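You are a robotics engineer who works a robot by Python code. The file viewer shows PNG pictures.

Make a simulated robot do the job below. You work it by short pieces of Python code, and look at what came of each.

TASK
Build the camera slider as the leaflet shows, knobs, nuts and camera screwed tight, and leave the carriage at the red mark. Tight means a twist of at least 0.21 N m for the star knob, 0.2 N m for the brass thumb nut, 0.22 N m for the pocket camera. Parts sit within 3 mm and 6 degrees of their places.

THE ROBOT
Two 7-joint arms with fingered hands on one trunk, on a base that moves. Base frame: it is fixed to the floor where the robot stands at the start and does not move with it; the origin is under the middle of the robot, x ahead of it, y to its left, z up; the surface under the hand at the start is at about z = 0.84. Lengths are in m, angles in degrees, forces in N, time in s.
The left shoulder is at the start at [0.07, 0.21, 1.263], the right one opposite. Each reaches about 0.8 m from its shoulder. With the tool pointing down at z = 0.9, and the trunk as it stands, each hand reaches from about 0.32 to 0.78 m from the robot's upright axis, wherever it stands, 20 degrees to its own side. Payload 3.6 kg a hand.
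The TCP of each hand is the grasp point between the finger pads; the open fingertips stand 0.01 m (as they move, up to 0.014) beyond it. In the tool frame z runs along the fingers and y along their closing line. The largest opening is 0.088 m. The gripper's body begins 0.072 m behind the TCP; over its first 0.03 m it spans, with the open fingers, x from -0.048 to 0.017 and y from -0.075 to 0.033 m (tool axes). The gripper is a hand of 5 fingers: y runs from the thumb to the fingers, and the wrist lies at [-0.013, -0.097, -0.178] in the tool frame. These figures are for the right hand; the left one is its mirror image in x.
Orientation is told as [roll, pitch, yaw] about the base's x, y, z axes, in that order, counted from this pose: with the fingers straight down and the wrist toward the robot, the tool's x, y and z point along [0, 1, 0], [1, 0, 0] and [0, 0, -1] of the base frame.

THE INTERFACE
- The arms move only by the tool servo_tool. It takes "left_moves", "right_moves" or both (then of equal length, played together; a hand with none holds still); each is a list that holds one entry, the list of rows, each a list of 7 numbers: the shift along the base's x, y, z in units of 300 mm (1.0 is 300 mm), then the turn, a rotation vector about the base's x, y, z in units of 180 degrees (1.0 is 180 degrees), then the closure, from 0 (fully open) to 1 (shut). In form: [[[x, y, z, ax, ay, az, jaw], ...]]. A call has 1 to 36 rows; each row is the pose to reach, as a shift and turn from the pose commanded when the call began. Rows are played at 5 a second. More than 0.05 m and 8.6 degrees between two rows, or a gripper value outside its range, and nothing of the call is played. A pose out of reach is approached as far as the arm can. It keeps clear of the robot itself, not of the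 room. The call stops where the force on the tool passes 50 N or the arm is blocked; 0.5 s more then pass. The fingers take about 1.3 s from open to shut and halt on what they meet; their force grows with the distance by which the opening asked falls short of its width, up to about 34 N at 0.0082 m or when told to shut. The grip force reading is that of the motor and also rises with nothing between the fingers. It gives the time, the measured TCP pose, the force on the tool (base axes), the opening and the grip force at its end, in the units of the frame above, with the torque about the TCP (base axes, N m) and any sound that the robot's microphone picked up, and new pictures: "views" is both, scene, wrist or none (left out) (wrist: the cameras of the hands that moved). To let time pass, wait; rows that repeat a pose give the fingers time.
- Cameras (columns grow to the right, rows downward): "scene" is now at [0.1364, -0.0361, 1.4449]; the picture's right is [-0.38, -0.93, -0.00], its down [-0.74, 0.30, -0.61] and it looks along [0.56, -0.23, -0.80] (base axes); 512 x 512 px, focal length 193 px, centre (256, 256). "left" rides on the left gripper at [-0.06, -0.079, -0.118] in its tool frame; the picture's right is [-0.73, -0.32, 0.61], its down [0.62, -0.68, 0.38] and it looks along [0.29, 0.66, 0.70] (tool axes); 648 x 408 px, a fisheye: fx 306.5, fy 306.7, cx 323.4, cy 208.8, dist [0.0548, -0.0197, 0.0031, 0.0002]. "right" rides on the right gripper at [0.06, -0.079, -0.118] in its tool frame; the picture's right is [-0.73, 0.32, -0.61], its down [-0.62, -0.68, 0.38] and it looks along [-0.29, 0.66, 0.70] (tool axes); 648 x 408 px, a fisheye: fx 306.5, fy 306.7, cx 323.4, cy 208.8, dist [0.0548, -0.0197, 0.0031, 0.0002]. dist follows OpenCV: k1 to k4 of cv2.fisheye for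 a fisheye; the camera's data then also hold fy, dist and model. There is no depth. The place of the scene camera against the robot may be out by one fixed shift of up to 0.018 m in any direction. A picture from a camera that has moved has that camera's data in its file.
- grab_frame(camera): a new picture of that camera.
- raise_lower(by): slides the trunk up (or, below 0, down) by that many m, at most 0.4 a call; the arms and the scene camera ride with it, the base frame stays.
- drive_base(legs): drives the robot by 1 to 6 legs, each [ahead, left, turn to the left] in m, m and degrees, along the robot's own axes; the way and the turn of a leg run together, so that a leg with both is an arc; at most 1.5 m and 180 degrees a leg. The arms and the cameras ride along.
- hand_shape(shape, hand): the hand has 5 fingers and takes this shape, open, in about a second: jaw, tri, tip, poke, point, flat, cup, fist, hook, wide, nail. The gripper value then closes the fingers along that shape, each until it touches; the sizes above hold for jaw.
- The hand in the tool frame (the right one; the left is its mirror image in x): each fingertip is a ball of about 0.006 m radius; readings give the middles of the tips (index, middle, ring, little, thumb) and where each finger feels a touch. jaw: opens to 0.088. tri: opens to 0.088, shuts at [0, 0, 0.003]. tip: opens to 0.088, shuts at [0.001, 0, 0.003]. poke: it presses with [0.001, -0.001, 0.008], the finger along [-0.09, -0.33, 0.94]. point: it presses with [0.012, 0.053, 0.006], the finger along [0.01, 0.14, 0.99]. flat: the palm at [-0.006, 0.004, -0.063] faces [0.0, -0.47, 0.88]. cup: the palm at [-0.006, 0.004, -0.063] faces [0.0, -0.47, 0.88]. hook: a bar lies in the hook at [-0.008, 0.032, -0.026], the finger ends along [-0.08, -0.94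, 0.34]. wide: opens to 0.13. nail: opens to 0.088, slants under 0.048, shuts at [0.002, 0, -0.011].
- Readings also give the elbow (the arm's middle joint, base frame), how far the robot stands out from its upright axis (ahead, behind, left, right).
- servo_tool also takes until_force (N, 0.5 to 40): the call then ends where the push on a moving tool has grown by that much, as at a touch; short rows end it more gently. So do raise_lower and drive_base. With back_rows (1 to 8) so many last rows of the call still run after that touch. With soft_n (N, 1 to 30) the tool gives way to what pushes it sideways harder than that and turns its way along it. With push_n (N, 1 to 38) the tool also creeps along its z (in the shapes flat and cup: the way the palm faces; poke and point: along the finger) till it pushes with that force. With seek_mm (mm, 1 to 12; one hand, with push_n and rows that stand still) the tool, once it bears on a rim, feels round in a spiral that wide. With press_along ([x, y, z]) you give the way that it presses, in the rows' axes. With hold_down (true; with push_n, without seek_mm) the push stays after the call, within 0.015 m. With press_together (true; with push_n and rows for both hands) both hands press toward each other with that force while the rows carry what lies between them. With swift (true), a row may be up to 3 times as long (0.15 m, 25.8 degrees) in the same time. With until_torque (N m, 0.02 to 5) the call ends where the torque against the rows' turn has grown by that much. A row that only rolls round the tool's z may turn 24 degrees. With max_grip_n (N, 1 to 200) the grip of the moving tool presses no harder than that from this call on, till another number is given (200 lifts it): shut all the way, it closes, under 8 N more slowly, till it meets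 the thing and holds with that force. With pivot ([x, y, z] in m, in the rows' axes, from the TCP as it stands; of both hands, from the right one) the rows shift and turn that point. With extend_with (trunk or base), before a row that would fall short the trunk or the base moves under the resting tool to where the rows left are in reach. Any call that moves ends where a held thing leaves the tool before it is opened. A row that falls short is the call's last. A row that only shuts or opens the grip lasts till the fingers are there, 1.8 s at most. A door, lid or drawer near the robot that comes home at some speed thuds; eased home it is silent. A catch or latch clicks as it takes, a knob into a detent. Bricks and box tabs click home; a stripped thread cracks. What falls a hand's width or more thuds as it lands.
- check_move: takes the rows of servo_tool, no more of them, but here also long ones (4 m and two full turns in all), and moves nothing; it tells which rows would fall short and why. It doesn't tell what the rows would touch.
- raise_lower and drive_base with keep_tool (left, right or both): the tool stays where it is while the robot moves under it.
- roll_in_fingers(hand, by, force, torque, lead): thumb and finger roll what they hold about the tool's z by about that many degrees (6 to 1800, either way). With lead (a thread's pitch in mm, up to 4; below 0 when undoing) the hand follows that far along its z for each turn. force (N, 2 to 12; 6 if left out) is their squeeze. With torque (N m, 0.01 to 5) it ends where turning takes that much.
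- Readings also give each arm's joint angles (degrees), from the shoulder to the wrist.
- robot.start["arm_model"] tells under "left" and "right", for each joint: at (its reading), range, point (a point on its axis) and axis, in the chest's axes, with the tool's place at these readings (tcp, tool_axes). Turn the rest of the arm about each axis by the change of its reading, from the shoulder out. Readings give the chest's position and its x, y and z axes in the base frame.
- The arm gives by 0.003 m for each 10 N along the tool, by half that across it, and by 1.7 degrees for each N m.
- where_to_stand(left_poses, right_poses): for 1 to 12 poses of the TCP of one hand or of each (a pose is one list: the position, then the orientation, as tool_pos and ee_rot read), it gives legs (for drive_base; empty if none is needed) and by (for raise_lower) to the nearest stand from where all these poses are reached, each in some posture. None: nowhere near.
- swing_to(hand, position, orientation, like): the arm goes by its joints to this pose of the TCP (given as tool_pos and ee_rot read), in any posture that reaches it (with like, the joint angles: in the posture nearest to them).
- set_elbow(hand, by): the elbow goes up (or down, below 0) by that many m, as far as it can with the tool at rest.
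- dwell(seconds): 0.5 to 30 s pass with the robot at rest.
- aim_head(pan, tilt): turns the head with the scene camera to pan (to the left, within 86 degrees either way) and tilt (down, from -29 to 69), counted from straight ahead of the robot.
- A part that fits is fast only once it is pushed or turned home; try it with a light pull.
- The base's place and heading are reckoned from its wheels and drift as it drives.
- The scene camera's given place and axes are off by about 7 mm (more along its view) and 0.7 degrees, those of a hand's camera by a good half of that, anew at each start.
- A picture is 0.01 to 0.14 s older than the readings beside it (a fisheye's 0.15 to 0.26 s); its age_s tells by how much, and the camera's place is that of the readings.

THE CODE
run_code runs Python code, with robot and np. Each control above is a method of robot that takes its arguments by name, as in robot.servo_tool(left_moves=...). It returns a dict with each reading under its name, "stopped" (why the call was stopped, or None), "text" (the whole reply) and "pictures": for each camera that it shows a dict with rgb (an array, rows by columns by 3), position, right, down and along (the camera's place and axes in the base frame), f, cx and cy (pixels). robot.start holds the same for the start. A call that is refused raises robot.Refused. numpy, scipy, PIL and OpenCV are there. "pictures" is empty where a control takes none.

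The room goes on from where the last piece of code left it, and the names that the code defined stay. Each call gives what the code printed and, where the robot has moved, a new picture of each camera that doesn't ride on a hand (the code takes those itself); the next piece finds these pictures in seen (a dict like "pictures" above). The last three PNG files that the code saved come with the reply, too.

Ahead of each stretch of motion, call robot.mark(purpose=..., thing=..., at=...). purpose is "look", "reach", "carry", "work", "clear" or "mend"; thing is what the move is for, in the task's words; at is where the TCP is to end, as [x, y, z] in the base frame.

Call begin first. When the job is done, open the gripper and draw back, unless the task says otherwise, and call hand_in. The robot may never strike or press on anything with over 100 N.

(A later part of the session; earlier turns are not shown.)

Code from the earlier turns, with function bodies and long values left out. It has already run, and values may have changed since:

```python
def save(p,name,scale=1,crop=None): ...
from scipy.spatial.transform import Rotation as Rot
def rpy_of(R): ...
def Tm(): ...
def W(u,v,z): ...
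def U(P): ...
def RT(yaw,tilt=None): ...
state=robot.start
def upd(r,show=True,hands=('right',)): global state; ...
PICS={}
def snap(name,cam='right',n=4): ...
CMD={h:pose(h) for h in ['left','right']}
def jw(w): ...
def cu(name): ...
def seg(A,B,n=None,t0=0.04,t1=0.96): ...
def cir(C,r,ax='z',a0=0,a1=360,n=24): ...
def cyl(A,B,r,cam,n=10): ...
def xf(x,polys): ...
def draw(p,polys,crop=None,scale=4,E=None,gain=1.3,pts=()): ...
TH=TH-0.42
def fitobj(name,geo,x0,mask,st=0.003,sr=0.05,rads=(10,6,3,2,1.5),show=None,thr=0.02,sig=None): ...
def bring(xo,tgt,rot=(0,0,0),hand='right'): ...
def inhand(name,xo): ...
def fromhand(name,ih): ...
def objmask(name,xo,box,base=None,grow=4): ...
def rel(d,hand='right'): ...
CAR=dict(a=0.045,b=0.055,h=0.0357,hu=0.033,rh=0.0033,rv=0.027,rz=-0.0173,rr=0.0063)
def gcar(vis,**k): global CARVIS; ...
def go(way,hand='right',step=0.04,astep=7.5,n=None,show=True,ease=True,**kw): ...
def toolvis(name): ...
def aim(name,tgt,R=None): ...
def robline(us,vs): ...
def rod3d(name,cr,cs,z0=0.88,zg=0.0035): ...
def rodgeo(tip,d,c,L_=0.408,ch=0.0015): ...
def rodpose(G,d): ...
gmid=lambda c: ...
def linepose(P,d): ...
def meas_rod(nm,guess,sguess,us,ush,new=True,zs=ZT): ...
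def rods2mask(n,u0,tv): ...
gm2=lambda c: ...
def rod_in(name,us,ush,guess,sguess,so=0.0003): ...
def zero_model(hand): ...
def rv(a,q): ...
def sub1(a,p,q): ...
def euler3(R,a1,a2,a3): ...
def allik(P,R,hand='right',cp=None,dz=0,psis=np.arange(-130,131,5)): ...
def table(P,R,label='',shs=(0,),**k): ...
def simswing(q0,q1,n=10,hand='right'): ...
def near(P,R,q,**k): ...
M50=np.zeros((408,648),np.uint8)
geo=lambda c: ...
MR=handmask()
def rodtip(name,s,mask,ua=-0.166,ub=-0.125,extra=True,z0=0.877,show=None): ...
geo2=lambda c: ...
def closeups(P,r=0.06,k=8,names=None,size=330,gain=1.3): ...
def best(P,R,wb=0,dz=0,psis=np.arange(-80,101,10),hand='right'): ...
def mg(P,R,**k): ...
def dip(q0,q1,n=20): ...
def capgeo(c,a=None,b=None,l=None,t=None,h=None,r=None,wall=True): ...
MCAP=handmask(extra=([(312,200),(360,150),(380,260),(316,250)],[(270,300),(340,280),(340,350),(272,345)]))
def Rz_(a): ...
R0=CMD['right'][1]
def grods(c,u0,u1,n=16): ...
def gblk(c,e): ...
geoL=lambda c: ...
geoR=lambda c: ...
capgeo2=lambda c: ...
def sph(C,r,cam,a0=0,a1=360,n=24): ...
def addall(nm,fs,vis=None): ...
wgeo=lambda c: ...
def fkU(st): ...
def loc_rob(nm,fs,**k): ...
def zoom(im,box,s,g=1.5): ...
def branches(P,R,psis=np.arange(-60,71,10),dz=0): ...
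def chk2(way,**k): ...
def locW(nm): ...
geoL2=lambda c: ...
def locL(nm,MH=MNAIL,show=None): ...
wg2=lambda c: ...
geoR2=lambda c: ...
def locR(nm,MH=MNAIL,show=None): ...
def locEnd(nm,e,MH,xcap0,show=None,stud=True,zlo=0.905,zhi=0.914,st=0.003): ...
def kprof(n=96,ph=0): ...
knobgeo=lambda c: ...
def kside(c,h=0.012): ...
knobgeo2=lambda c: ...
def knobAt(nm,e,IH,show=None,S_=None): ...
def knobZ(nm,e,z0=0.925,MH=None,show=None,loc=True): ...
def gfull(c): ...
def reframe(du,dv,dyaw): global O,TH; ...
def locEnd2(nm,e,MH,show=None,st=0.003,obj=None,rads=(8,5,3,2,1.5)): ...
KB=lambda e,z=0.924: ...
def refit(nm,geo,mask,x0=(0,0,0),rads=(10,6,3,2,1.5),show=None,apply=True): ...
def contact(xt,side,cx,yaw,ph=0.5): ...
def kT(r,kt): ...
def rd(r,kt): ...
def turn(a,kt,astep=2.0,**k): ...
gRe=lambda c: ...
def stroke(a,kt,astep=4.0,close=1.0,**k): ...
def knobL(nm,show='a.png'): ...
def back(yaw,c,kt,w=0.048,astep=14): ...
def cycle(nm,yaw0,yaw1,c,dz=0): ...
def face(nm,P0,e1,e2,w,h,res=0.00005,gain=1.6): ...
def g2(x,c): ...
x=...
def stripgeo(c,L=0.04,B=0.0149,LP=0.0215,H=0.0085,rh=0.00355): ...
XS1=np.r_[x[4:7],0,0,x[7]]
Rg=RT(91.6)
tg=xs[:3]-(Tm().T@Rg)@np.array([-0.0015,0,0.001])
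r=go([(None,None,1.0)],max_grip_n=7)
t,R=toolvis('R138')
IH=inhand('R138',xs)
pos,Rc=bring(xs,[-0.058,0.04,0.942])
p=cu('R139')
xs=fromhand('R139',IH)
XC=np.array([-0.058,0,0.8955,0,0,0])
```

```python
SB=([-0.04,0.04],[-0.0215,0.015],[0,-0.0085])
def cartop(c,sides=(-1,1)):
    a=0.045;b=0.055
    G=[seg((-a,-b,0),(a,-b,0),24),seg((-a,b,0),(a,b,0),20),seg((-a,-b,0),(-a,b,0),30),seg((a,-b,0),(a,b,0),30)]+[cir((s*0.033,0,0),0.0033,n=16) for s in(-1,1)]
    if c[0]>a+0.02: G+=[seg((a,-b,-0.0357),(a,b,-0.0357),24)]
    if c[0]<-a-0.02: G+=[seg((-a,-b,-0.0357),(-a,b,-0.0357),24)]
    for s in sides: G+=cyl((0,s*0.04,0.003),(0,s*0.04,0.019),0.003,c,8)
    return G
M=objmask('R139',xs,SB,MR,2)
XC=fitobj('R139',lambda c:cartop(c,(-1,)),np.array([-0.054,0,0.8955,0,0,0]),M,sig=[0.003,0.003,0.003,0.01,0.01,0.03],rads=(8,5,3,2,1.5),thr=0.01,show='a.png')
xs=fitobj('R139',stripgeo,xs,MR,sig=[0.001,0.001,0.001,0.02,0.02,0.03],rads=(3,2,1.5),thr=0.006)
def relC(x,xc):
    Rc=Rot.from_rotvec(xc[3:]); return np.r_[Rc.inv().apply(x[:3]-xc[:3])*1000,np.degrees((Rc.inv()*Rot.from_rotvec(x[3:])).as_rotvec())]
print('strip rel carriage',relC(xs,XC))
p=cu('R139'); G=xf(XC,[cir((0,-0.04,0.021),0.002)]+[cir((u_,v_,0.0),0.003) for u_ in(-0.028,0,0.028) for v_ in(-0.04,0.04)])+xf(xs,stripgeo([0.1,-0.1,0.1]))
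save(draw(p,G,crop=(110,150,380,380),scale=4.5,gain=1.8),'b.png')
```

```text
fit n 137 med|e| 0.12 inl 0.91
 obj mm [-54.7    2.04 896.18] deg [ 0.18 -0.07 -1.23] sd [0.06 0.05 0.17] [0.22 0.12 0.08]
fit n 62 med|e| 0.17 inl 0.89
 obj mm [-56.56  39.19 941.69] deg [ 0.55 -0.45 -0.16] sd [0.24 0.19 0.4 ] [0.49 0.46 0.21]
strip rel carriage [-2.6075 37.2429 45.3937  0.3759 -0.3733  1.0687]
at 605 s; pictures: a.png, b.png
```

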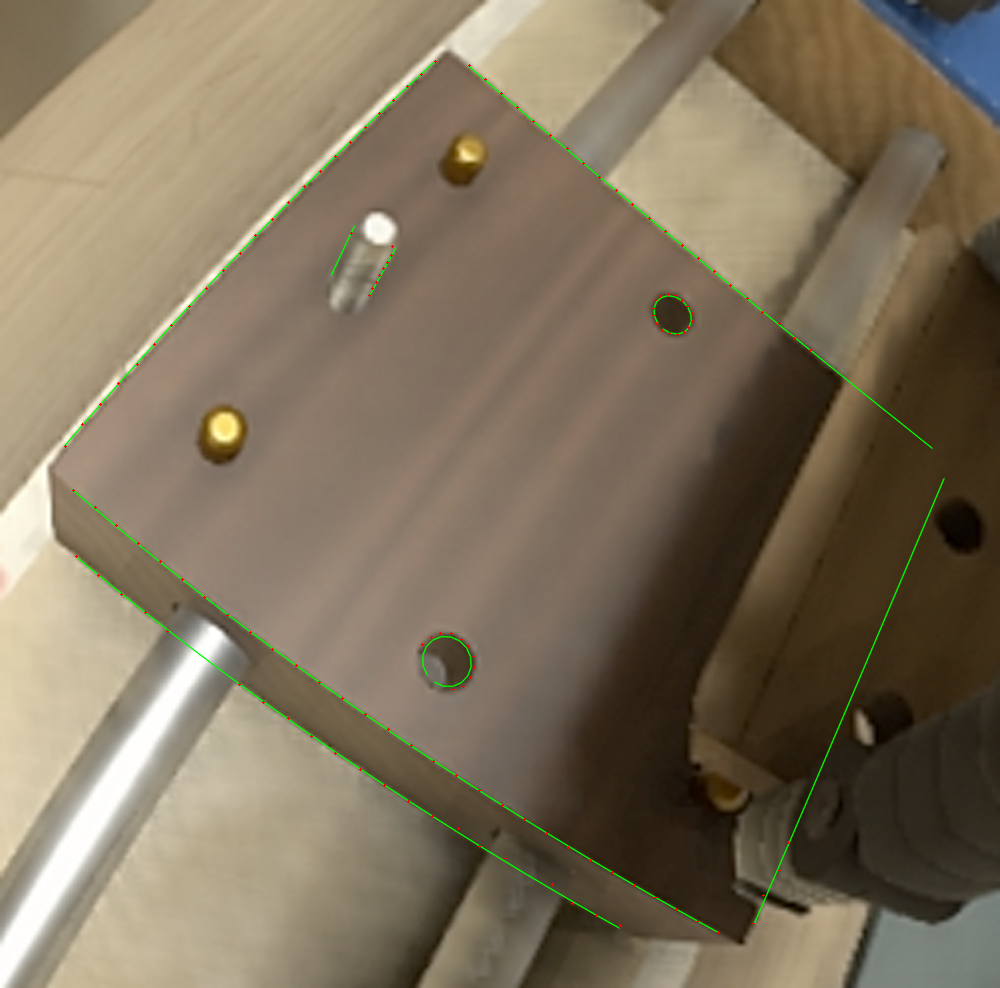

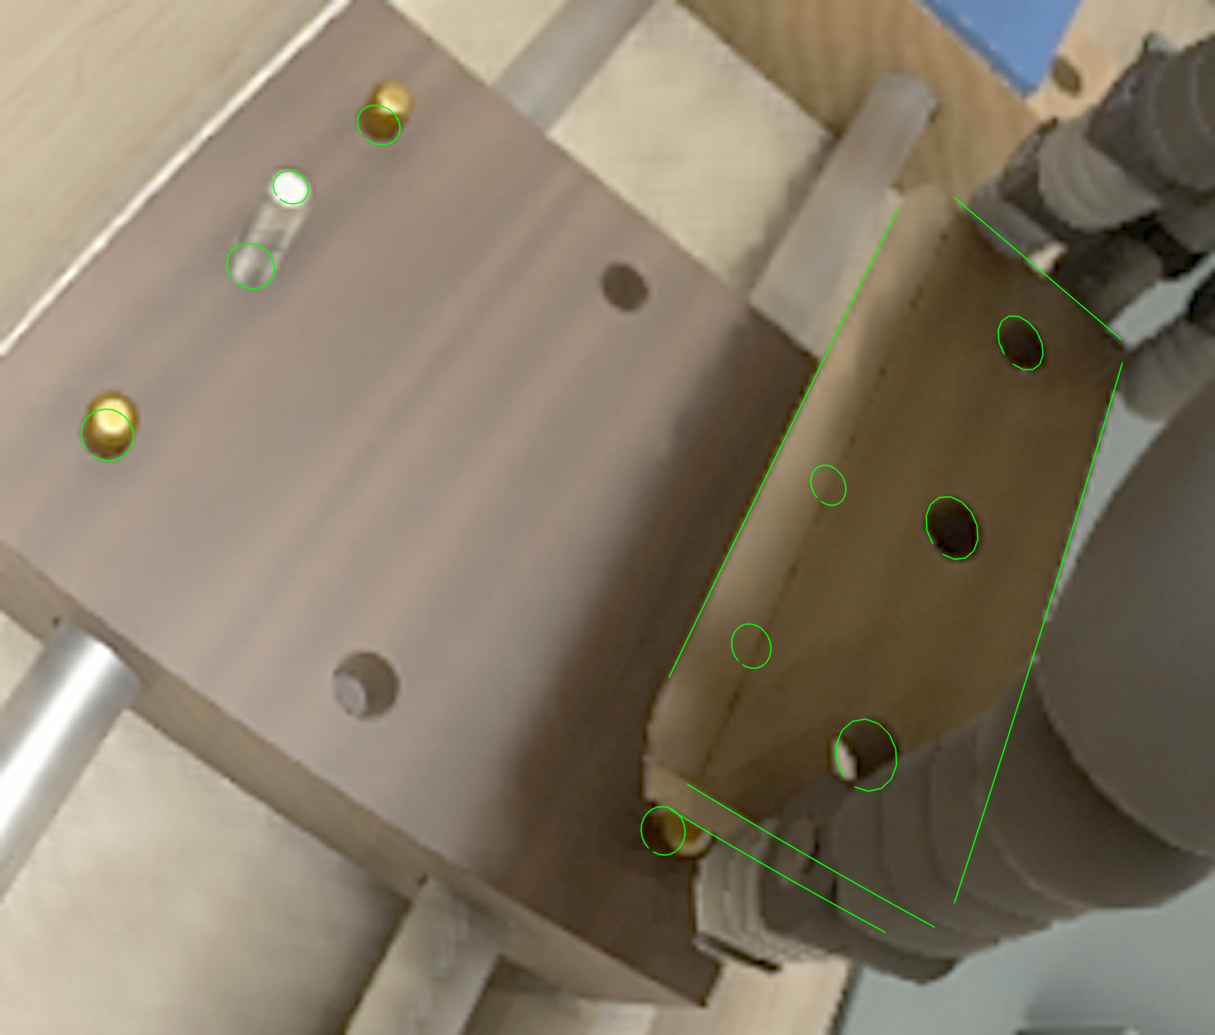

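```python
def onC(xc,d): return xc[:3]+Rot.from_rotvec([0,0,xc[5]]).apply(d)
pos,Rc=bring(xs,onC(XC,[0,0.04,0.032]),rot=(0,0,np.degrees(XC[5])))
go([(pos,Rc,None,0.008)]); robot.dwell(seconds=0.6); IH=inhand('R139',xs); snap('R140')
def measS(nm,sides=(-1,),mask=None,extra=None,show='a.png'):
    global XC,xs,IH
    mask=MR if mask is None else mask
    xs=fromhand(nm,IH); M=objmask(nm,xs,SB,mask,2)
    if extra is not None: M=objmask(nm,xf6(XC,extra),SB,M,2)
    XC=fitobj(nm,lambda c:cartop(c,sides),XC,M,sig=[0.002,0.002,0.002,0.01,0.01,0.02],rads=(6,4,2,1.5),thr=0.01)
    xs=fitobj(nm,stripgeo,xs,mask,sig=[0.001,0.001,0.001,0.02,0.02,0.03],rads=(3,2,1.5),thr=0.006); IH=inhand(nm,xs)
    rr=relC(xs,XC); print('strip rel carriage',rr); p=cu(nm); c=p['position']
    G=xf(XC,cartop(c-XC[:3],sides))+xf(xs,stripgeo(Rot.from_rotvec(xs[3:]).inv().apply(c-xs[:3])))
    if show: save(draw(p,G,crop=(60,100,440,408),scale=3,gain=1.7),show)
    return rr
def xf6(a,b):
    Ra=Rot.from_rotvec(a[3:]); return np.r_[a[:3]+Ra.apply(b[:3]),(Ra*Rot.from_rotvec(b[3:])).as_rotvec()]
rr=measS('R140')
```

```text
t 606.0 stopped: None
  right uvz [-0.055   0.0399  0.9293] rot [ 0.9 -1.5 88.4] F(uvz) [-0.5 -1.  -0.8] T [-0.01  0.03  0.  ] w 0.0755 gf 6.9 q [17.5, 35.2, -48.9, 109.0, 48.9, -56.3, -19.8]
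   right_touch : [[0.0049, 0.0421, 0.0022], [-0.009, 0.0424, 0.0028], None, None, [-0.0002, -0.0379, 0.0012]]
   right joints allow a turn about the tool's z of : [90.0, -190.0]
  err mm [-0.6 -1.   0.8] deg [-0.02 -0.34  0.02] chest z 1.3586 elbow [ 0.3187 -0.0578  1.1124]
fit n 138 med|e| 0.15 inl 0.89
 obj mm [-54.72   0.66 897.86] deg [ 0.28 -0.31 -1.31] sd [0.06 0.05 0.15] [0.21 0.1  0.08]
fit n 65 med|e| 0.13 inl 0.88
 obj mm [-54.95  39.95 929.47] deg [ 0.69 -1.41 -1.78] sd [0.21 0.17 0.36] [0.51 0.44 0.21]
strip rel carriage [-0.9485 39.4285 31.4282  0.4269 -1.087  -0.4722]
at 607 s; pictures: scene, a.png
```

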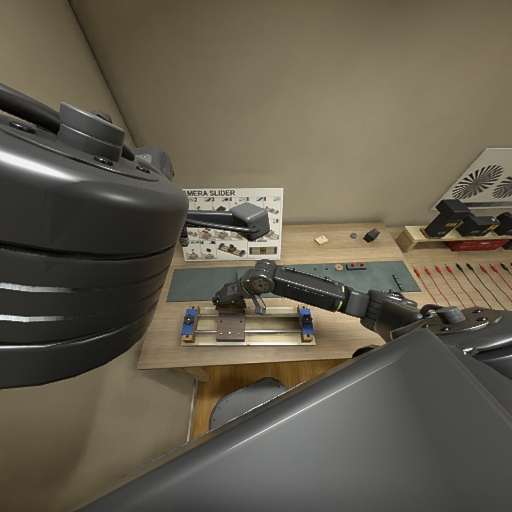

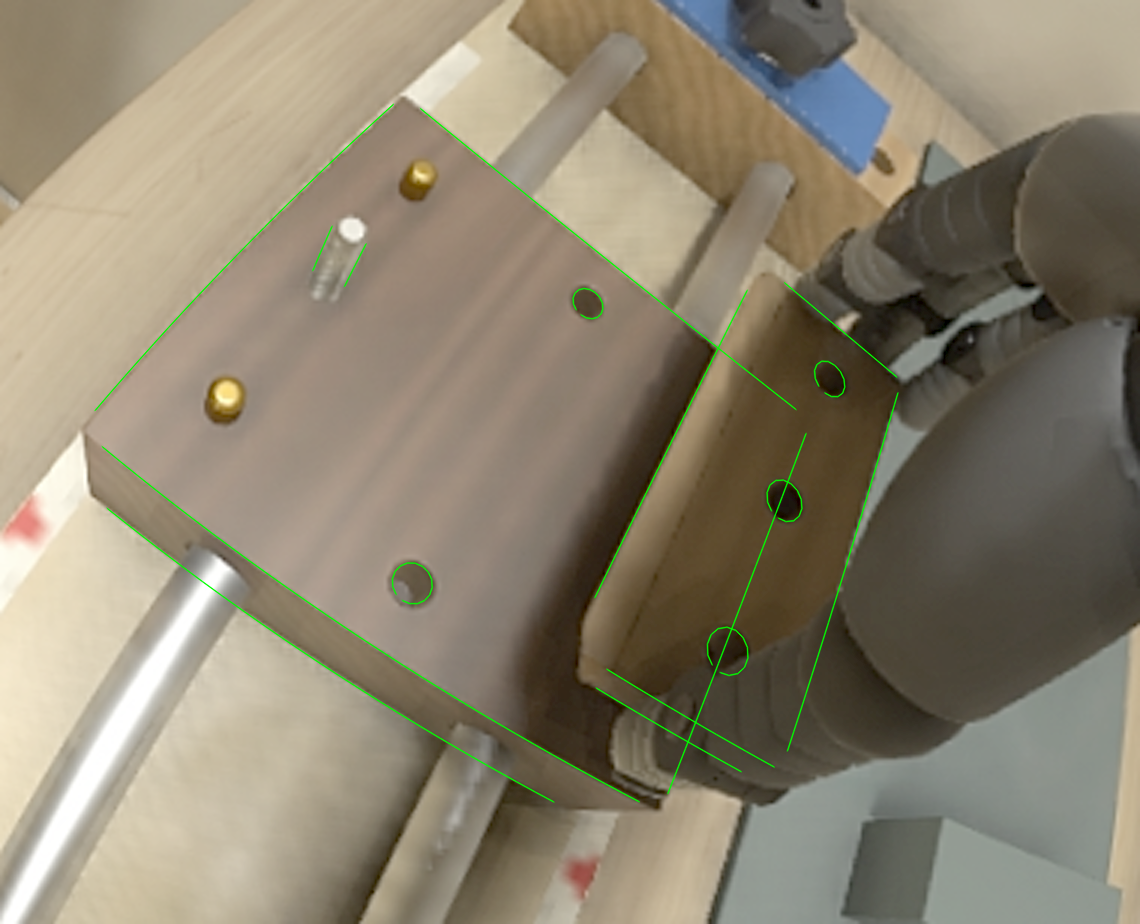

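```python
pos,Rc=bring(xs,onC(XC,[0,0.04,0.0314]),rot=(0.3,-0.6,np.degrees(XC[5])))
r=go([(pos,Rc,None),(pos+[0,0,-0.015],Rc,None,0.002)],until_force=2.0)
robot.dwell(seconds=0.6); snap('R141'); rr=measS('R141')
```

```text
t 609.6 stopped: None
  right uvz [-0.054   0.0418  0.9129] rot [ 1.3 -2.5 88.9] F(uvz) [ 0.2 -1.5  0.1] T [ 0.01 -0.01  0.  ] w 0.0755 gf 7.3 q [16.9, 35.2, -49.3, 105.8, 51.4, -52.9, -23.6]
   right_touch : [[0.005, 0.0418, 0.0019], [-0.0088, 0.0417, 0.0032], None, None, [0.0001, -0.0376, 0.0008]]
   right joints allow a turn about the tool's z of : [90.0, -190.0]
  err mm [-0.7  0.2 -0.4] deg [-0.01 -0.14  0.07] chest z 1.3586 elbow [ 0.3211 -0.0563  1.1118]
fit n 137 med|e| 0.11 inl 0.90
 obj mm [-54.94   2.21 896.91] deg [ 0.16 -0.09 -1.18] sd [0.06 0.05 0.15] [0.17 0.1  0.07]
fit n 59 med|e| 0.14 inl 0.85
 obj mm [-53.37  42.33 912.69] deg [ 0.29 -0.21 -1.4 ] sd [0.24 0.18 0.43] [0.54 0.47 0.19]
strip rel carriage [ 0.7682 40.1863 15.6634  0.1288 -0.1186 -0.2217]
at 610 s; pictures: scene, a.png
```

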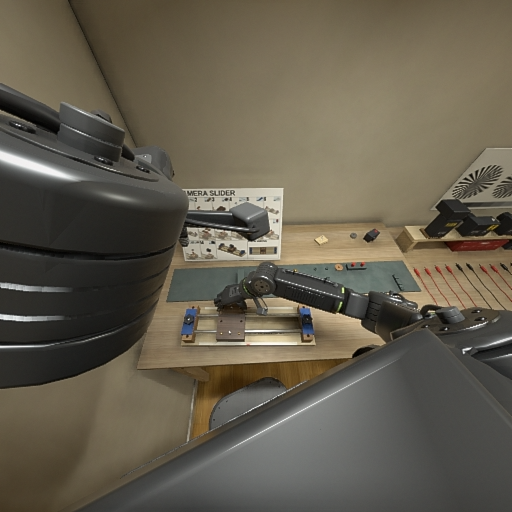

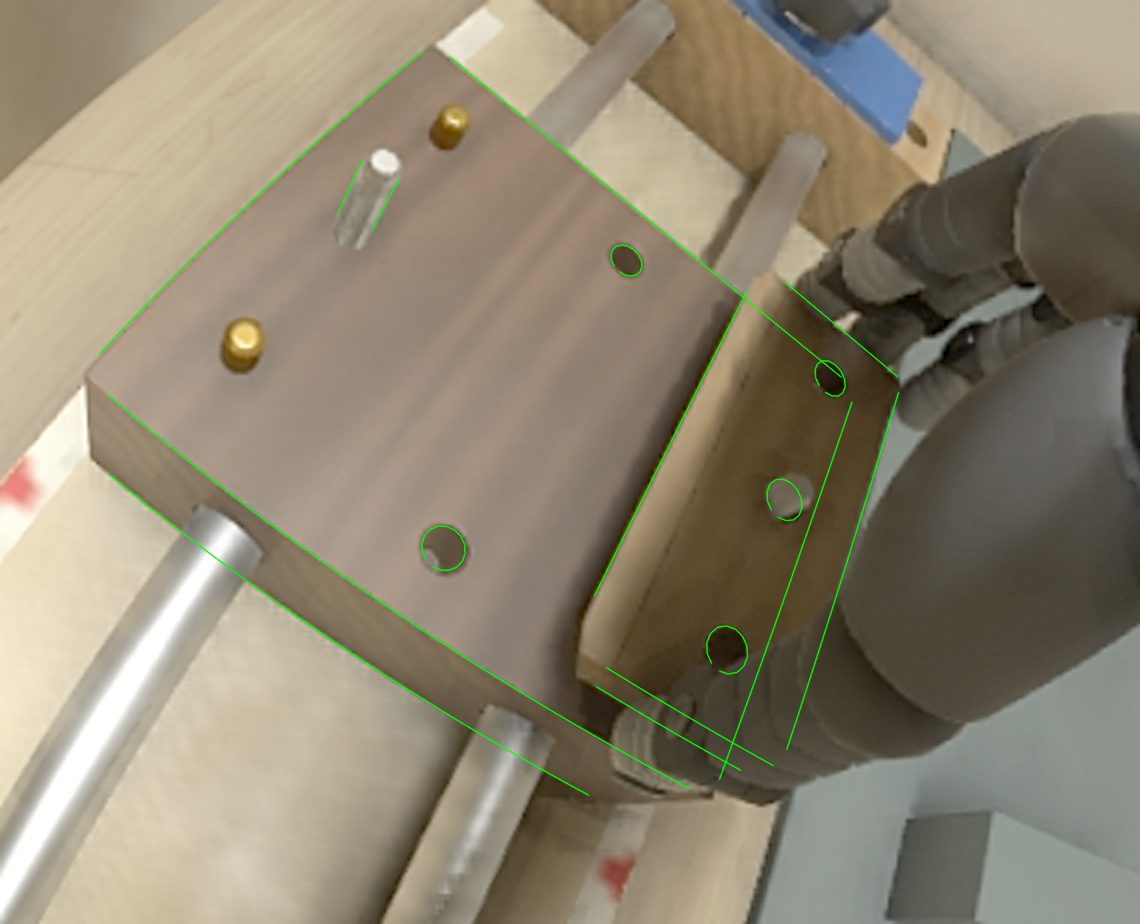

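```python
r=go([(rel([-0.0005,0,-0.001]),None,None),(rel([-0.0005,0,-0.010]),None,None,0.0015)],until_force=2.5)
robot.dwell(seconds=0.5); snap('R142'); rr=measS('R142')
```

```text
t 612.1 stopped: stopped in row 7 (right hand): the force on the tool changed by as much as was asked; the commanded pose now lies on the row's line, as far along as the tool got
  right uvz [-0.0538  0.0417  0.9085] rot [ 1.2 -2.4 88.7] F(uvz) [-0.2  0.1 -0.5] T [ 0.01 -0.03 -0.01] w 0.0755 gf 7.0 q [16.8, 34.9, -49.5, 105.0, 51.2, -52.4, -23.9]
   right_touch : [[0.0051, 0.0419, 0.0022], [-0.0086, 0.0416, 0.003], None, None, [-0.0001, -0.0375, 0.002]]
   right joints allow a turn about the tool's z of : [100.0, -190.0]
   stopped in row 7 (right hand) : the force on the tool changed by as much as was asked; the commanded pose now lies on the row's line, as far along as the tool got
  (CMD reset to measured)
  err mm [0.  0.  5.2] deg [ 0.09 -0.25 -0.14] chest z 1.3586 elbow [ 0.3205 -0.0574  1.1119]
fit n 136 med|e| 0.11 inl 0.90
 obj mm [-53.87   2.66 897.27] deg [ 0.05 -0.13 -1.21] sd [0.06 0.05 0.15] [0.17 0.1  0.08]
fit n 63 med|e| 0.11 inl 0.87
 obj mm [-52.88  42.94 908.01] deg [-1.02 -0.22 -1.15] sd [0.25 0.19 0.39] [0.5  0.44 0.21]
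strip rel carriage [ 0.1578 40.2937 10.7115 -1.0701 -0.0957  0.0615]
at 613 s; pictures: scene, a.png
```

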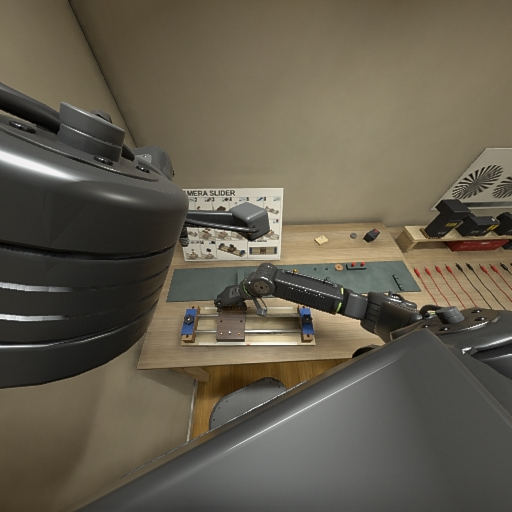

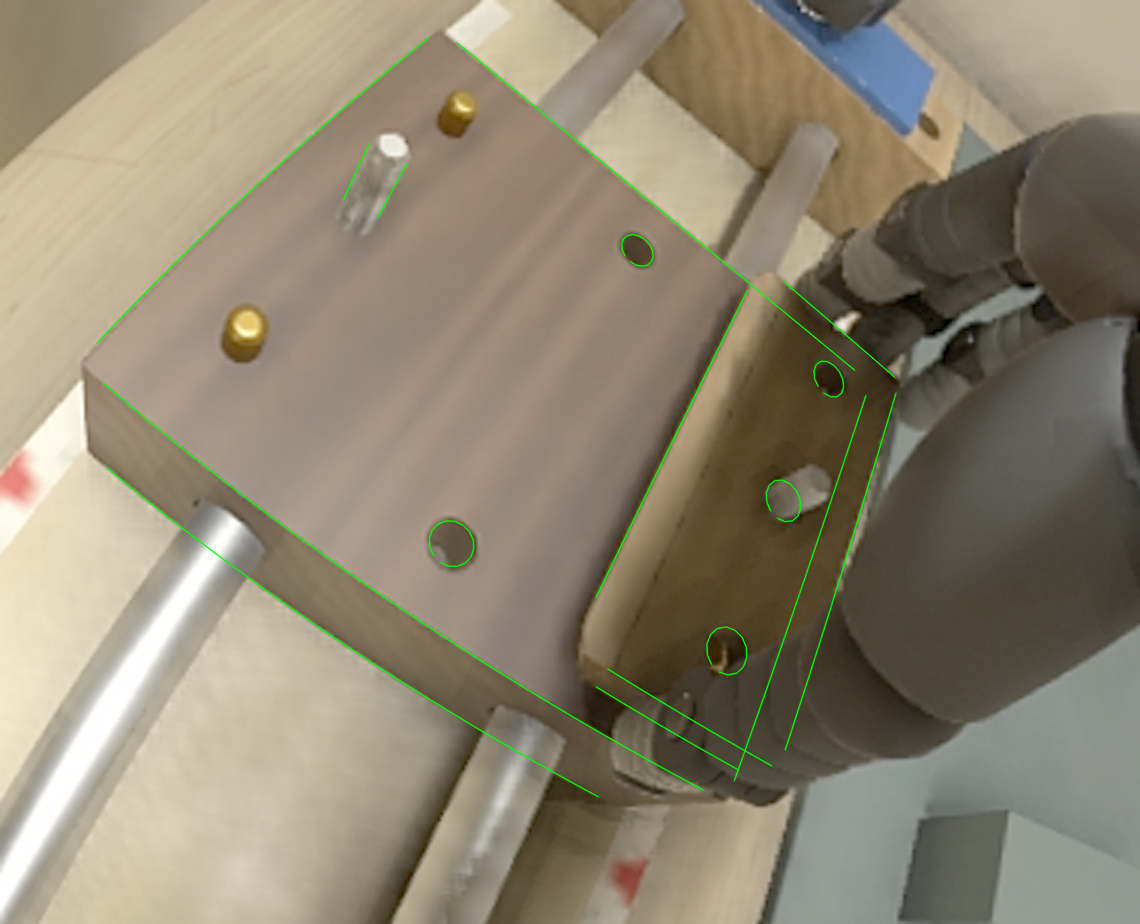

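```python
r=go([(rel([0,0,-0.005]),None,None,0.001)],until_force=4.0)
robot.dwell(seconds=0.5); snap('R143'); rr=measS('R143')
```

```text
t 613.9 stopped: stopped in row 4 (right hand): the force on the tool changed by as much as was asked; the commanded pose now lies on the row's line, as far along as the tool got
  right uvz [-0.0538  0.0416  0.9081] rot [ 1.3 -2.5 88.6] F(uvz) [ 0.9 -0.1  1.6] T [-0.01 -0.06  0.01] w 0.0754 gf 6.8 q [16.8, 34.8, -49.5, 104.9, 51.2, -52.4, -23.9]
   right_touch : [[0.0043, 0.0422, 0.002], [-0.0086, 0.0414, 0.0027], None, None, [0.0006, -0.0391, 0.0019]]
   right joints allow a turn about the tool's z of : [100.0, -190.0]
   stopped in row 4 (right hand) : the force on the tool changed by as much as was asked; the commanded pose now lies on the row's line, as far along as the tool got
  (CMD reset to measured)
  err mm [ 0.  -0.1  4.6] deg [-0.1  0.1 -0.1] chest z 1.3586 elbow [ 0.3171 -0.061   1.1122]
fit n 131 med|e| 0.09 inl 0.92
 obj mm [-53.86   2.68 897.28] deg [ 0.04 -0.17 -1.19] sd [0.06 0.05 0.14] [0.16 0.09 0.07]
fit n 63 med|e| 0.11 inl 0.84
 obj mm [-52.91  42.96 907.62] deg [-1.1  -0.26 -1.23] sd [0.24 0.18 0.41] [0.47 0.45 0.19]
strip rel carriage [ 0.1418 40.2981 10.3182 -1.1337 -0.0993 -0.032 ]
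at 614 s; pictures: scene, a.png
```

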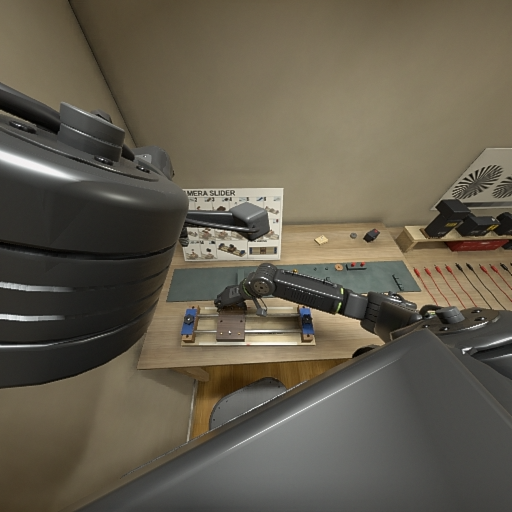

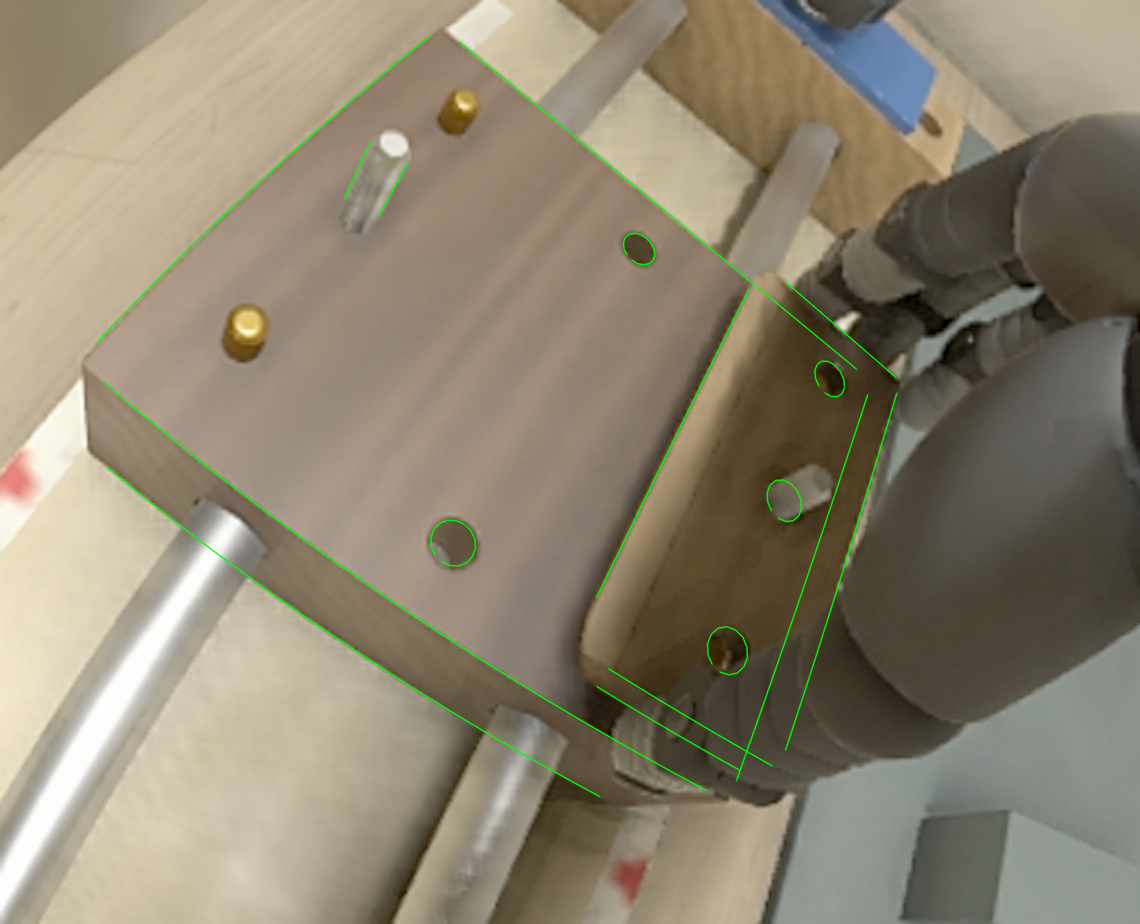

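```python
Rg=RT(19); tg=XS1[:3]-(Tm().T@Rg)@np.array([-0.003,0.003,0]); tg[2]=0.882
way=[(rel([0,0,0.02]),None,0.0,0.015),(W(0.03,0.08,0.95),RT(55),jw(0.07)),(W(tg[0]-0.005,tg[1]-0.005,0.915),Rg,jw(0.052)),(W(*tg),Rg,jw(0.05),0.02)]
robot.mark(purpose='clear',thing='wooden strip (far)',at=[float(x) for x in rel([0,0,0.02])])
go([(rel([0,0,0.0005]),None,0.0)],show=False,ease=False,n=2); robot.dwell(seconds=0.5); snap('R144'); rr=measS('R144')
r=chk2(way+[(W(tg[0],tg[1],0.855),Rg,None),(W(tg[0],tg[1],0.95),Rg,None),(W(-0.054,-0.04,0.95),RT(183),None),(W(-0.054,-0.04,0.905),RT(183),None)],step=0.06,astep=12)
```

```text
fit n 130 med|e| 0.11 inl 0.95
 obj mm [-54.69   2.3  897.88] deg [ 0.26  0.04 -1.29] sd [0.06 0.05 0.15] [0.17 0.09 0.08]
fit n 59 med|e| 0.10 inl 0.81
 obj mm [-52.82  42.69 907.67] deg [-0.87 -0.39 -1.19] sd [0.24 0.23 0.51] [0.61 0.56 0.22]
strip rel carriage [ 0.9528 40.459   9.6125 -1.1218 -0.4434  0.1016]
28 every row is in reach
at 621 s; pictures: scene, a.png
```

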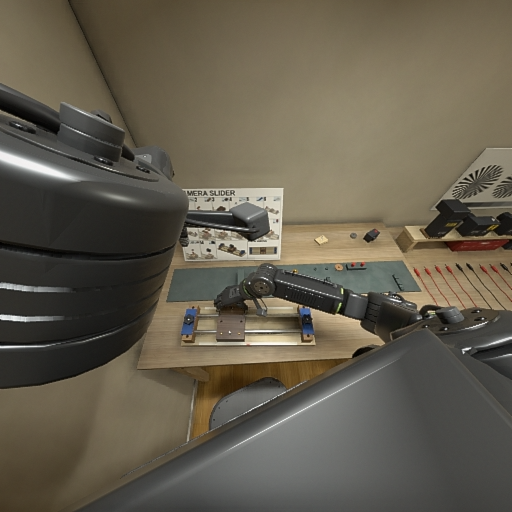

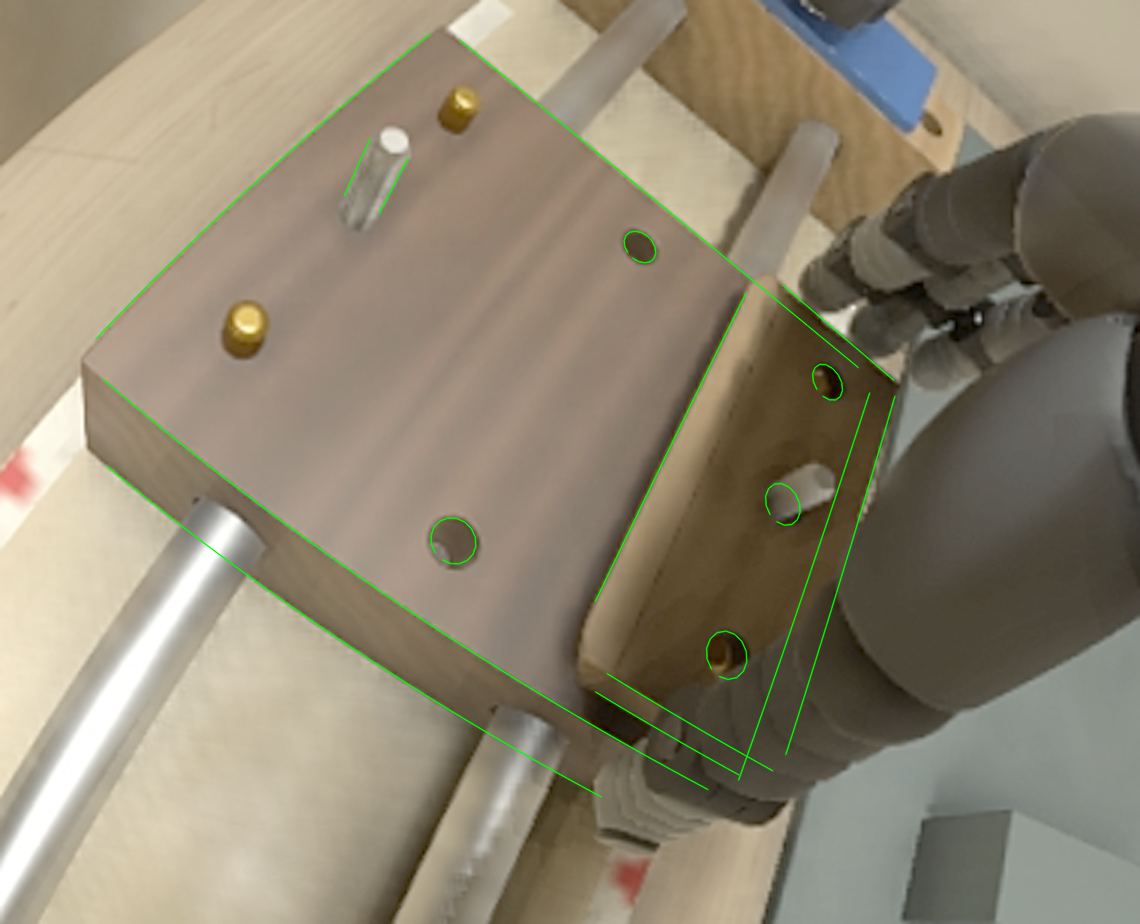

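```python
robot.mark(purpose='reach',thing='wooden strip (near)',at=[float(x) for x in W(tg[0],tg[1],0.855)])
way[0]=(rel([0,0,0.02]),None,0.0,0.015)
go(way); robot.dwell(seconds=0.5); snap('R145')
xs=fitobj('R145',stripgeo,XS1,M50,sig=[0.003,0.003,0.003,0.003,0.003,0.05],rads=(6,4,2,1.5),show='a.png',thr=0.008)
save(zoom(PICS['R145']['rgb'],(0,0,648,408),1.7,1.2),'b.png')
```

```text
t 625.4 stopped: None
  right uvz [0.124  0.1566 0.8787] rot [-0.2  0.  19.1] F(uvz) [-0.4  0.   0.3] T [-0.    0.01 -0.01] w 0.0531 gf 0.1 q [-6.1, 35.4, -19.4, 105.6, 10.5, -54.0, 34.1]
   right joints allow a turn about the tool's z of : [60.0, -210.0]
  err mm [-0.3 -0.2 -3.3] deg [ 0.07 -0.19  0.09] chest z 1.3586 elbow [ 0.3652 -0.1445  1.0986]
fit n 76 med|e| 0.13 inl 1.00
 obj mm [128.26 162.16 854.64] deg [ 0.02  0.06 15.66] sd [0.06 0.24 0.36] [0.16 0.16 0.2 ]
at 626 s; pictures: scene, a.png, b.png
```

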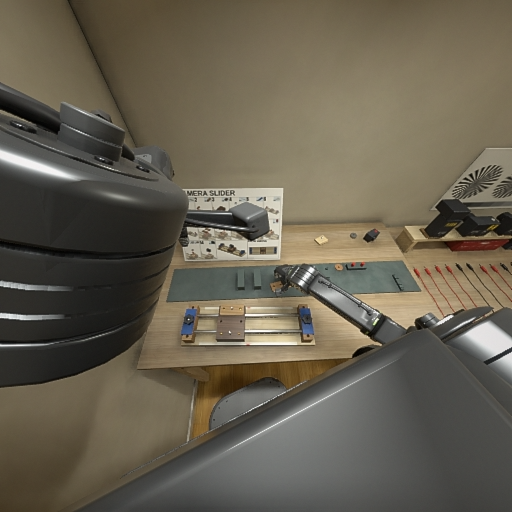

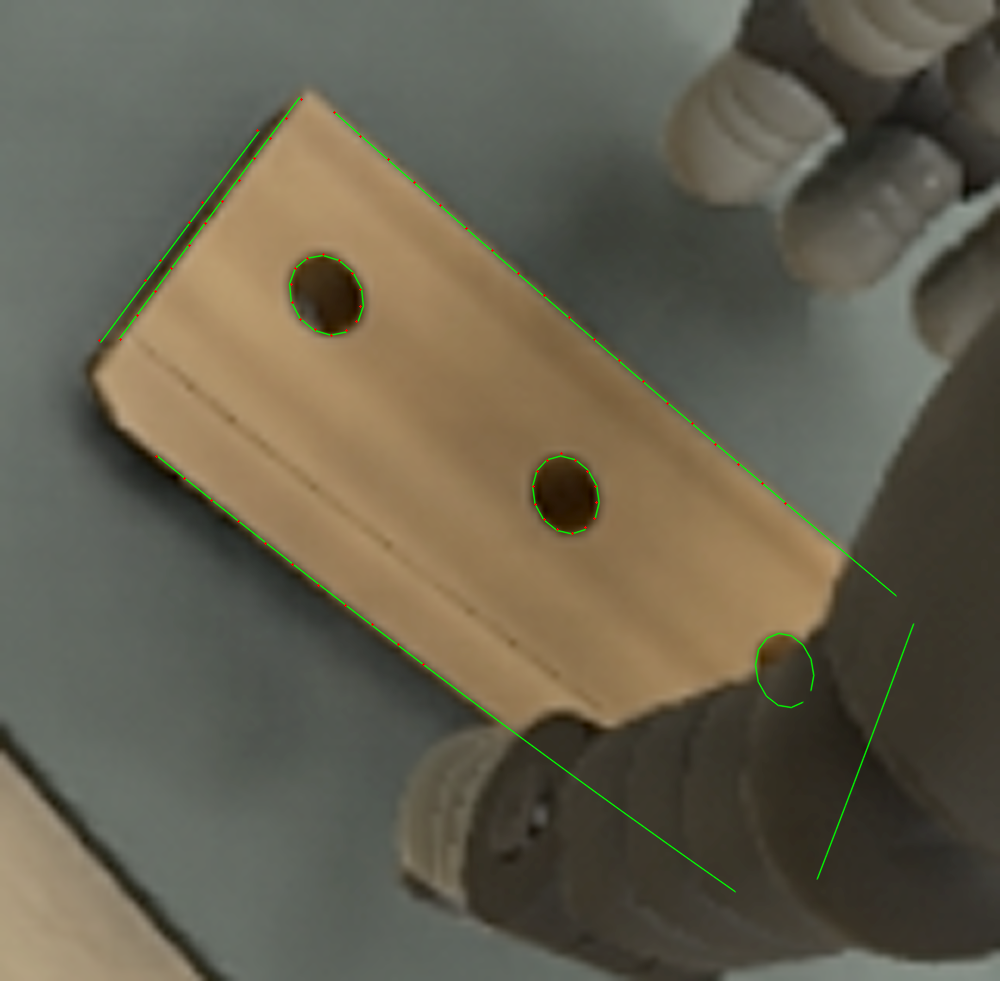

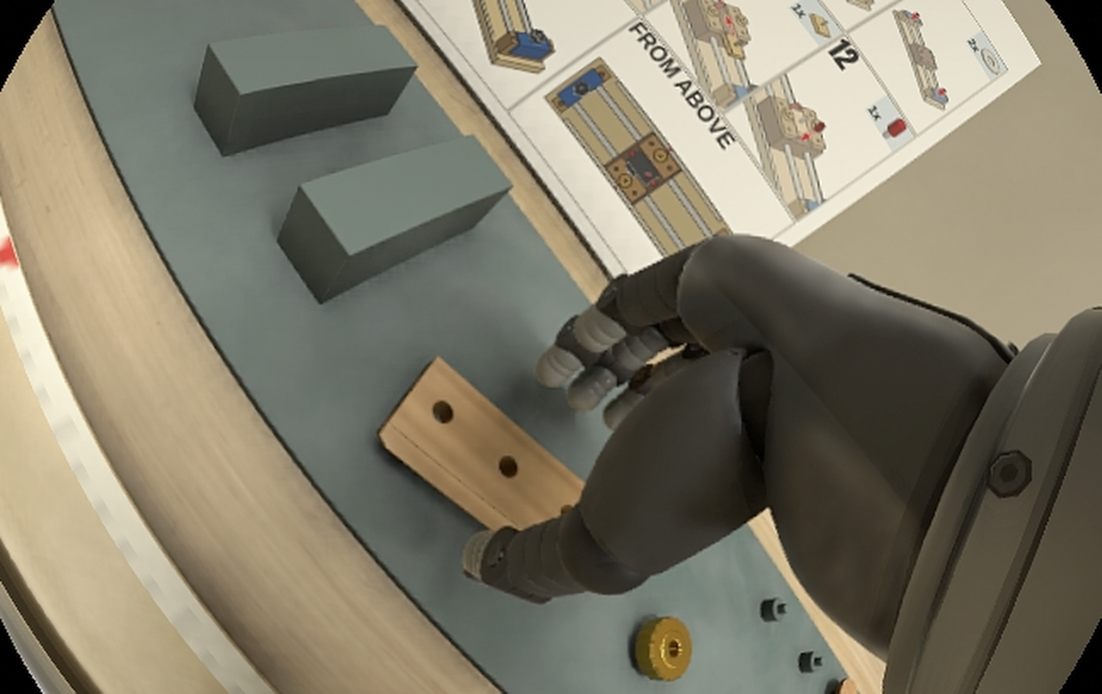

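```python
def look(nm,t=0.5,n=4):
    r=robot.dwell(seconds=t); upd(r,show=False); return snap(nm,n=n)
def aimv(name,tgt,R=None):
    tv,Rv=toolvis(name); pos=CMD['right'][0]+Tm()@(np.array(tgt)-tv)
    return pos,(CMD['right'][1] if R is None else R@(Tm()@Rv).T@CMD['right'][1])
print(toolvis('R145')[0])
Rg=RT(19); tg=xs[:3]-(Tm().T@Rg)@np.array([-0.003,0.003,0.0005]); pos,Rc=aimv('R145',tg,Rg); print(U(pos))
go([(pos+[0,0,0.006],Rc,jw(0.048),0.012)],show=False)
r=go([(pos+[0,0,-0.004],Rc,None,0.002)],until_force=2.0)
look('R146')
xs=fitobj('R146',stripgeo,xs,M50,sig=[0.003,0.003,0.003,0.003,0.003,0.05],rads=(6,4,2,1.5),show='a.png',thr=0.008)
t,R=toolvis('R146'); print('strip in tool',R.T@(xs[:3]-t)*1000,state['right_fingertips'])
```

```text
[0.1262 0.158  0.8787]
[0.1246 0.1571 0.8585]
t 628.4 stopped: stopped in row 5 (right hand): the force on the tool changed by as much as was asked; the commanded pose now lies on the row's line, as far along as the tool got
  right uvz [0.1247 0.1581 0.8552] rot [-0.2  0.  19.1] F(uvz) [ 0.8 -0.4 -0.3] T [-0.01  0.06  0.03] w 0.0491 gf 0.2 q [-5.8, 33.8, -20.3, 100.9, 9.3, -50.1, 33.6]
   right_touch : [None, [-0.0053, 0.0299, 0.0102], None, None, None]
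   right joints allow a turn about the tool's z of : [70.0, -210.0]
   stopped in row 5 (right hand) : the force on the tool changed by as much as was asked; the commanded pose now lies on the row's line, as far along as the tool got
  (CMD reset to measured)
  err mm [0.2 1.  0.7] deg [ 0.2  -0.4   0.11] chest z 1.3585 elbow [ 0.3569 -0.1467  1.096 ]
fit n 63 med|e| 0.13 inl 1.00
 obj mm [127.63 161.03 855.3 ] deg [ 0.05  0.1  15.72] sd [0.05 0.23 0.32] [0.16 0.16 0.25]
strip in tool [-2.1204  2.7166  0.9329] [[0.0049, 0.0308, 0.0036], [-0.009, 0.0313, 0.0029], [-0.0238, 0.0314, 0.0003], [-0.0364, 0.0336, -0.0099], [-0.0001, -0.0323, 0.0029]]
at 629 s; pictures: scene, a.png
```

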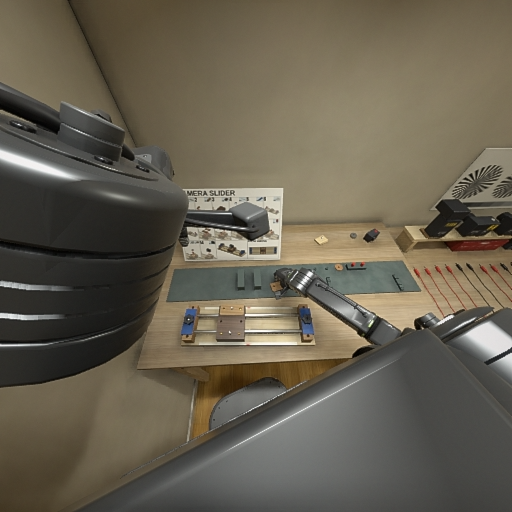

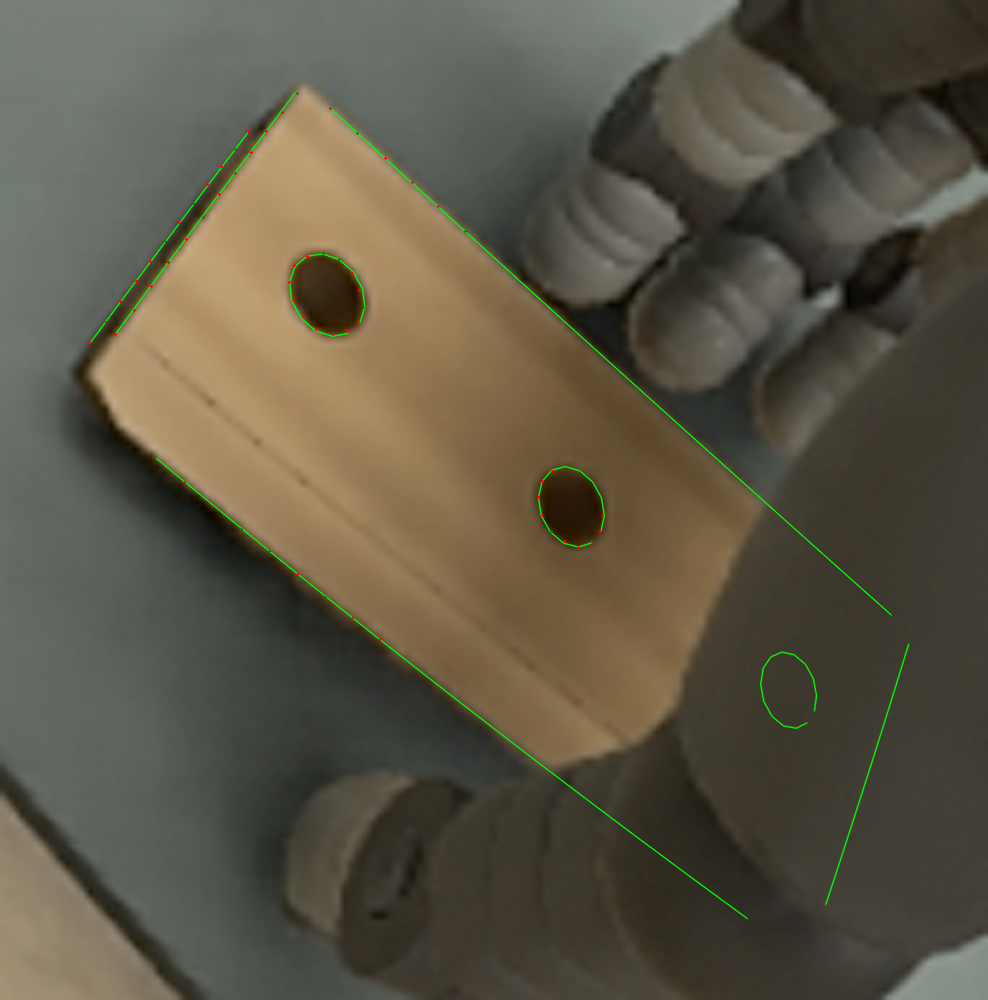

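```python
r=go([(None,None,1.0)],max_grip_n=7); print(r['right_fingertips'])
snap('R147')
xs=fitobj('R147',stripgeo,xs,MCAP,sig=[0.003,0.003,0.003,0.05,0.05,0.08],rads=(8,5,3,2,1.5),show='a.png',thr=0.008)
t,R=toolvis('R147'); print('strip in tool',R.T@(xs[:3]-t)*1000); IH=inhand('R147',xs)
pos,Rc=bring(xs,onC(XC,[0,-0.04,0.046]),rot=(0,0,180+np.degrees(XC[5]))); print(U(pos),rpy_of(Rc)[2]-TH)
R0=CMD['right'][1]; y0=rpy_of(R0)[2]-TH; y1=(rpy_of(Rc)[2]-TH)%360; print(y0,y1)
way=[(rel([0,0,0.012]),None,None,0.006),(rel([-0.005,-0.015,0.08]),Rz_(25)@R0,None,0.03),(W(0.04,0.06,0.96),Rz_(95)@R0,None),(pos+[0,0,0.008],Rc,None),(pos,Rc,None)]
chk2(way,astep=8.4)
```

```text
t 630.4 stopped: None
  right uvz [0.1248 0.1579 0.8555] rot [-0.2 -0.1 19.1] F(uvz) [ 0.7  0.2 -0.3] T [ 0.09 -0.01 -0.02] w 0.0281 gf 7.0 q [-5.8, 33.8, -20.2, 100.9, 9.3, -50.1, 33.6]
   left_mean force : [-0.18, -0.02, -0.03]
   right_mean force : [-0.13, 0.3, 0.32]
   right_touch : [[0.0065, 0.0162, 0.0039], [-0.0086, 0.0129, 0.0024], [-0.0228, 0.012, -0.0004], None, [0.0, -0.0201, 0.0012]]
   right joints allow a turn about the tool's z of : [70.0, -210.0]
  err mm [ 0.1 -0.2  0.3] deg [ 0.09  0.03 -0.  ] chest z 1.3586 elbow [ 0.3563 -0.1463  1.1001]
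[[0.005, 0.0184, 0.004], [-0.0087, 0.018, 0.0029], [-0.0229, 0.0173, 0.0], [-0.0361, 0.0148, -0.0098], [0.0013, -0.0235, 0.0027]]
Traceback (most recent call last):
  File "code247", line 3, in <module>
    xs=fitobj('R147',stripgeo,xs,MCAP,sig=[0.003,0.003,0.003,0.05,0.05,0.08],rads=(8,5,3,2,1.5),show='a.png',thr=0.008)
  File "code28", line 19, in fitobj
    x,sd,E=fit([(lambda x:p,g,mask)],x0,sig if sig is not None else [st]*3+[sr]*3,rads=rads,thr=thr)
           ~~~^^^^^^^^^^^^^^^^^^^^^^^^^^^^^^^^^^^^^^^^^^^^^^^^^^^^^^^^^^^^^^^^^^^^^^^^^^^^^^^^^^^^^^
  File "code25", line 57, in fit
    s=least_squares(res,(x-x0)/sig,max_nfev=20); x=x0+s.x*sig
  File "code25", line 53, in res
    p=cf(xx_); e=((proj(p,np.concatenate(gf(xx_,p['position'])))-Q)*N).sum(1)[ok]; o.append(e)
                   ~~~~~~~~~~~~~~~~~~~~~~~~~~~~~~~~~~~~~~~~~~~~~^~
ValueError: operands could not be broadcast together with shapes (114,2) (126,2)
at 630 s; pictures: scene
```

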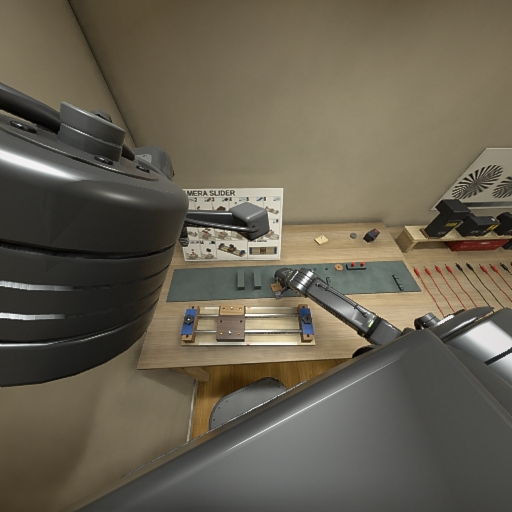

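```python
_fo=fitobj
def fitobj(name,geo,x0,mask,**k):
    x0=np.array(x0,float); c0=Rot.from_rotvec(x0[3:6]).inv().apply(cu(name)['position']-x0[:3])
    return _fo(name,lambda c:geo(c0),x0,mask,**k)
xs=fitobj('R147',stripgeo,xs,MCAP,sig=[0.003,0.003,0.003,0.05,0.05,0.08],rads=(8,5,3,2,1.5),show='a.png',thr=0.008)
t,R=toolvis('R147'); print('strip in tool',R.T@(xs[:3]-t)*1000); IH=inhand('R147',xs)
save(zoom(PICS['R147']['rgb'],(180,160,420,360),4,1.5),'b.png')
```

```text
fit n 71 med|e| 0.28 inl 0.82
 obj mm [129.51 156.36 855.43] deg [-7.44 -3.11 11.5 ] sd [0.07 0.34 0.46] [0.39 0.4  0.33]
strip in tool [-2.3878 -2.3547  1.0135]
at 630 s; pictures: a.png, b.png
```

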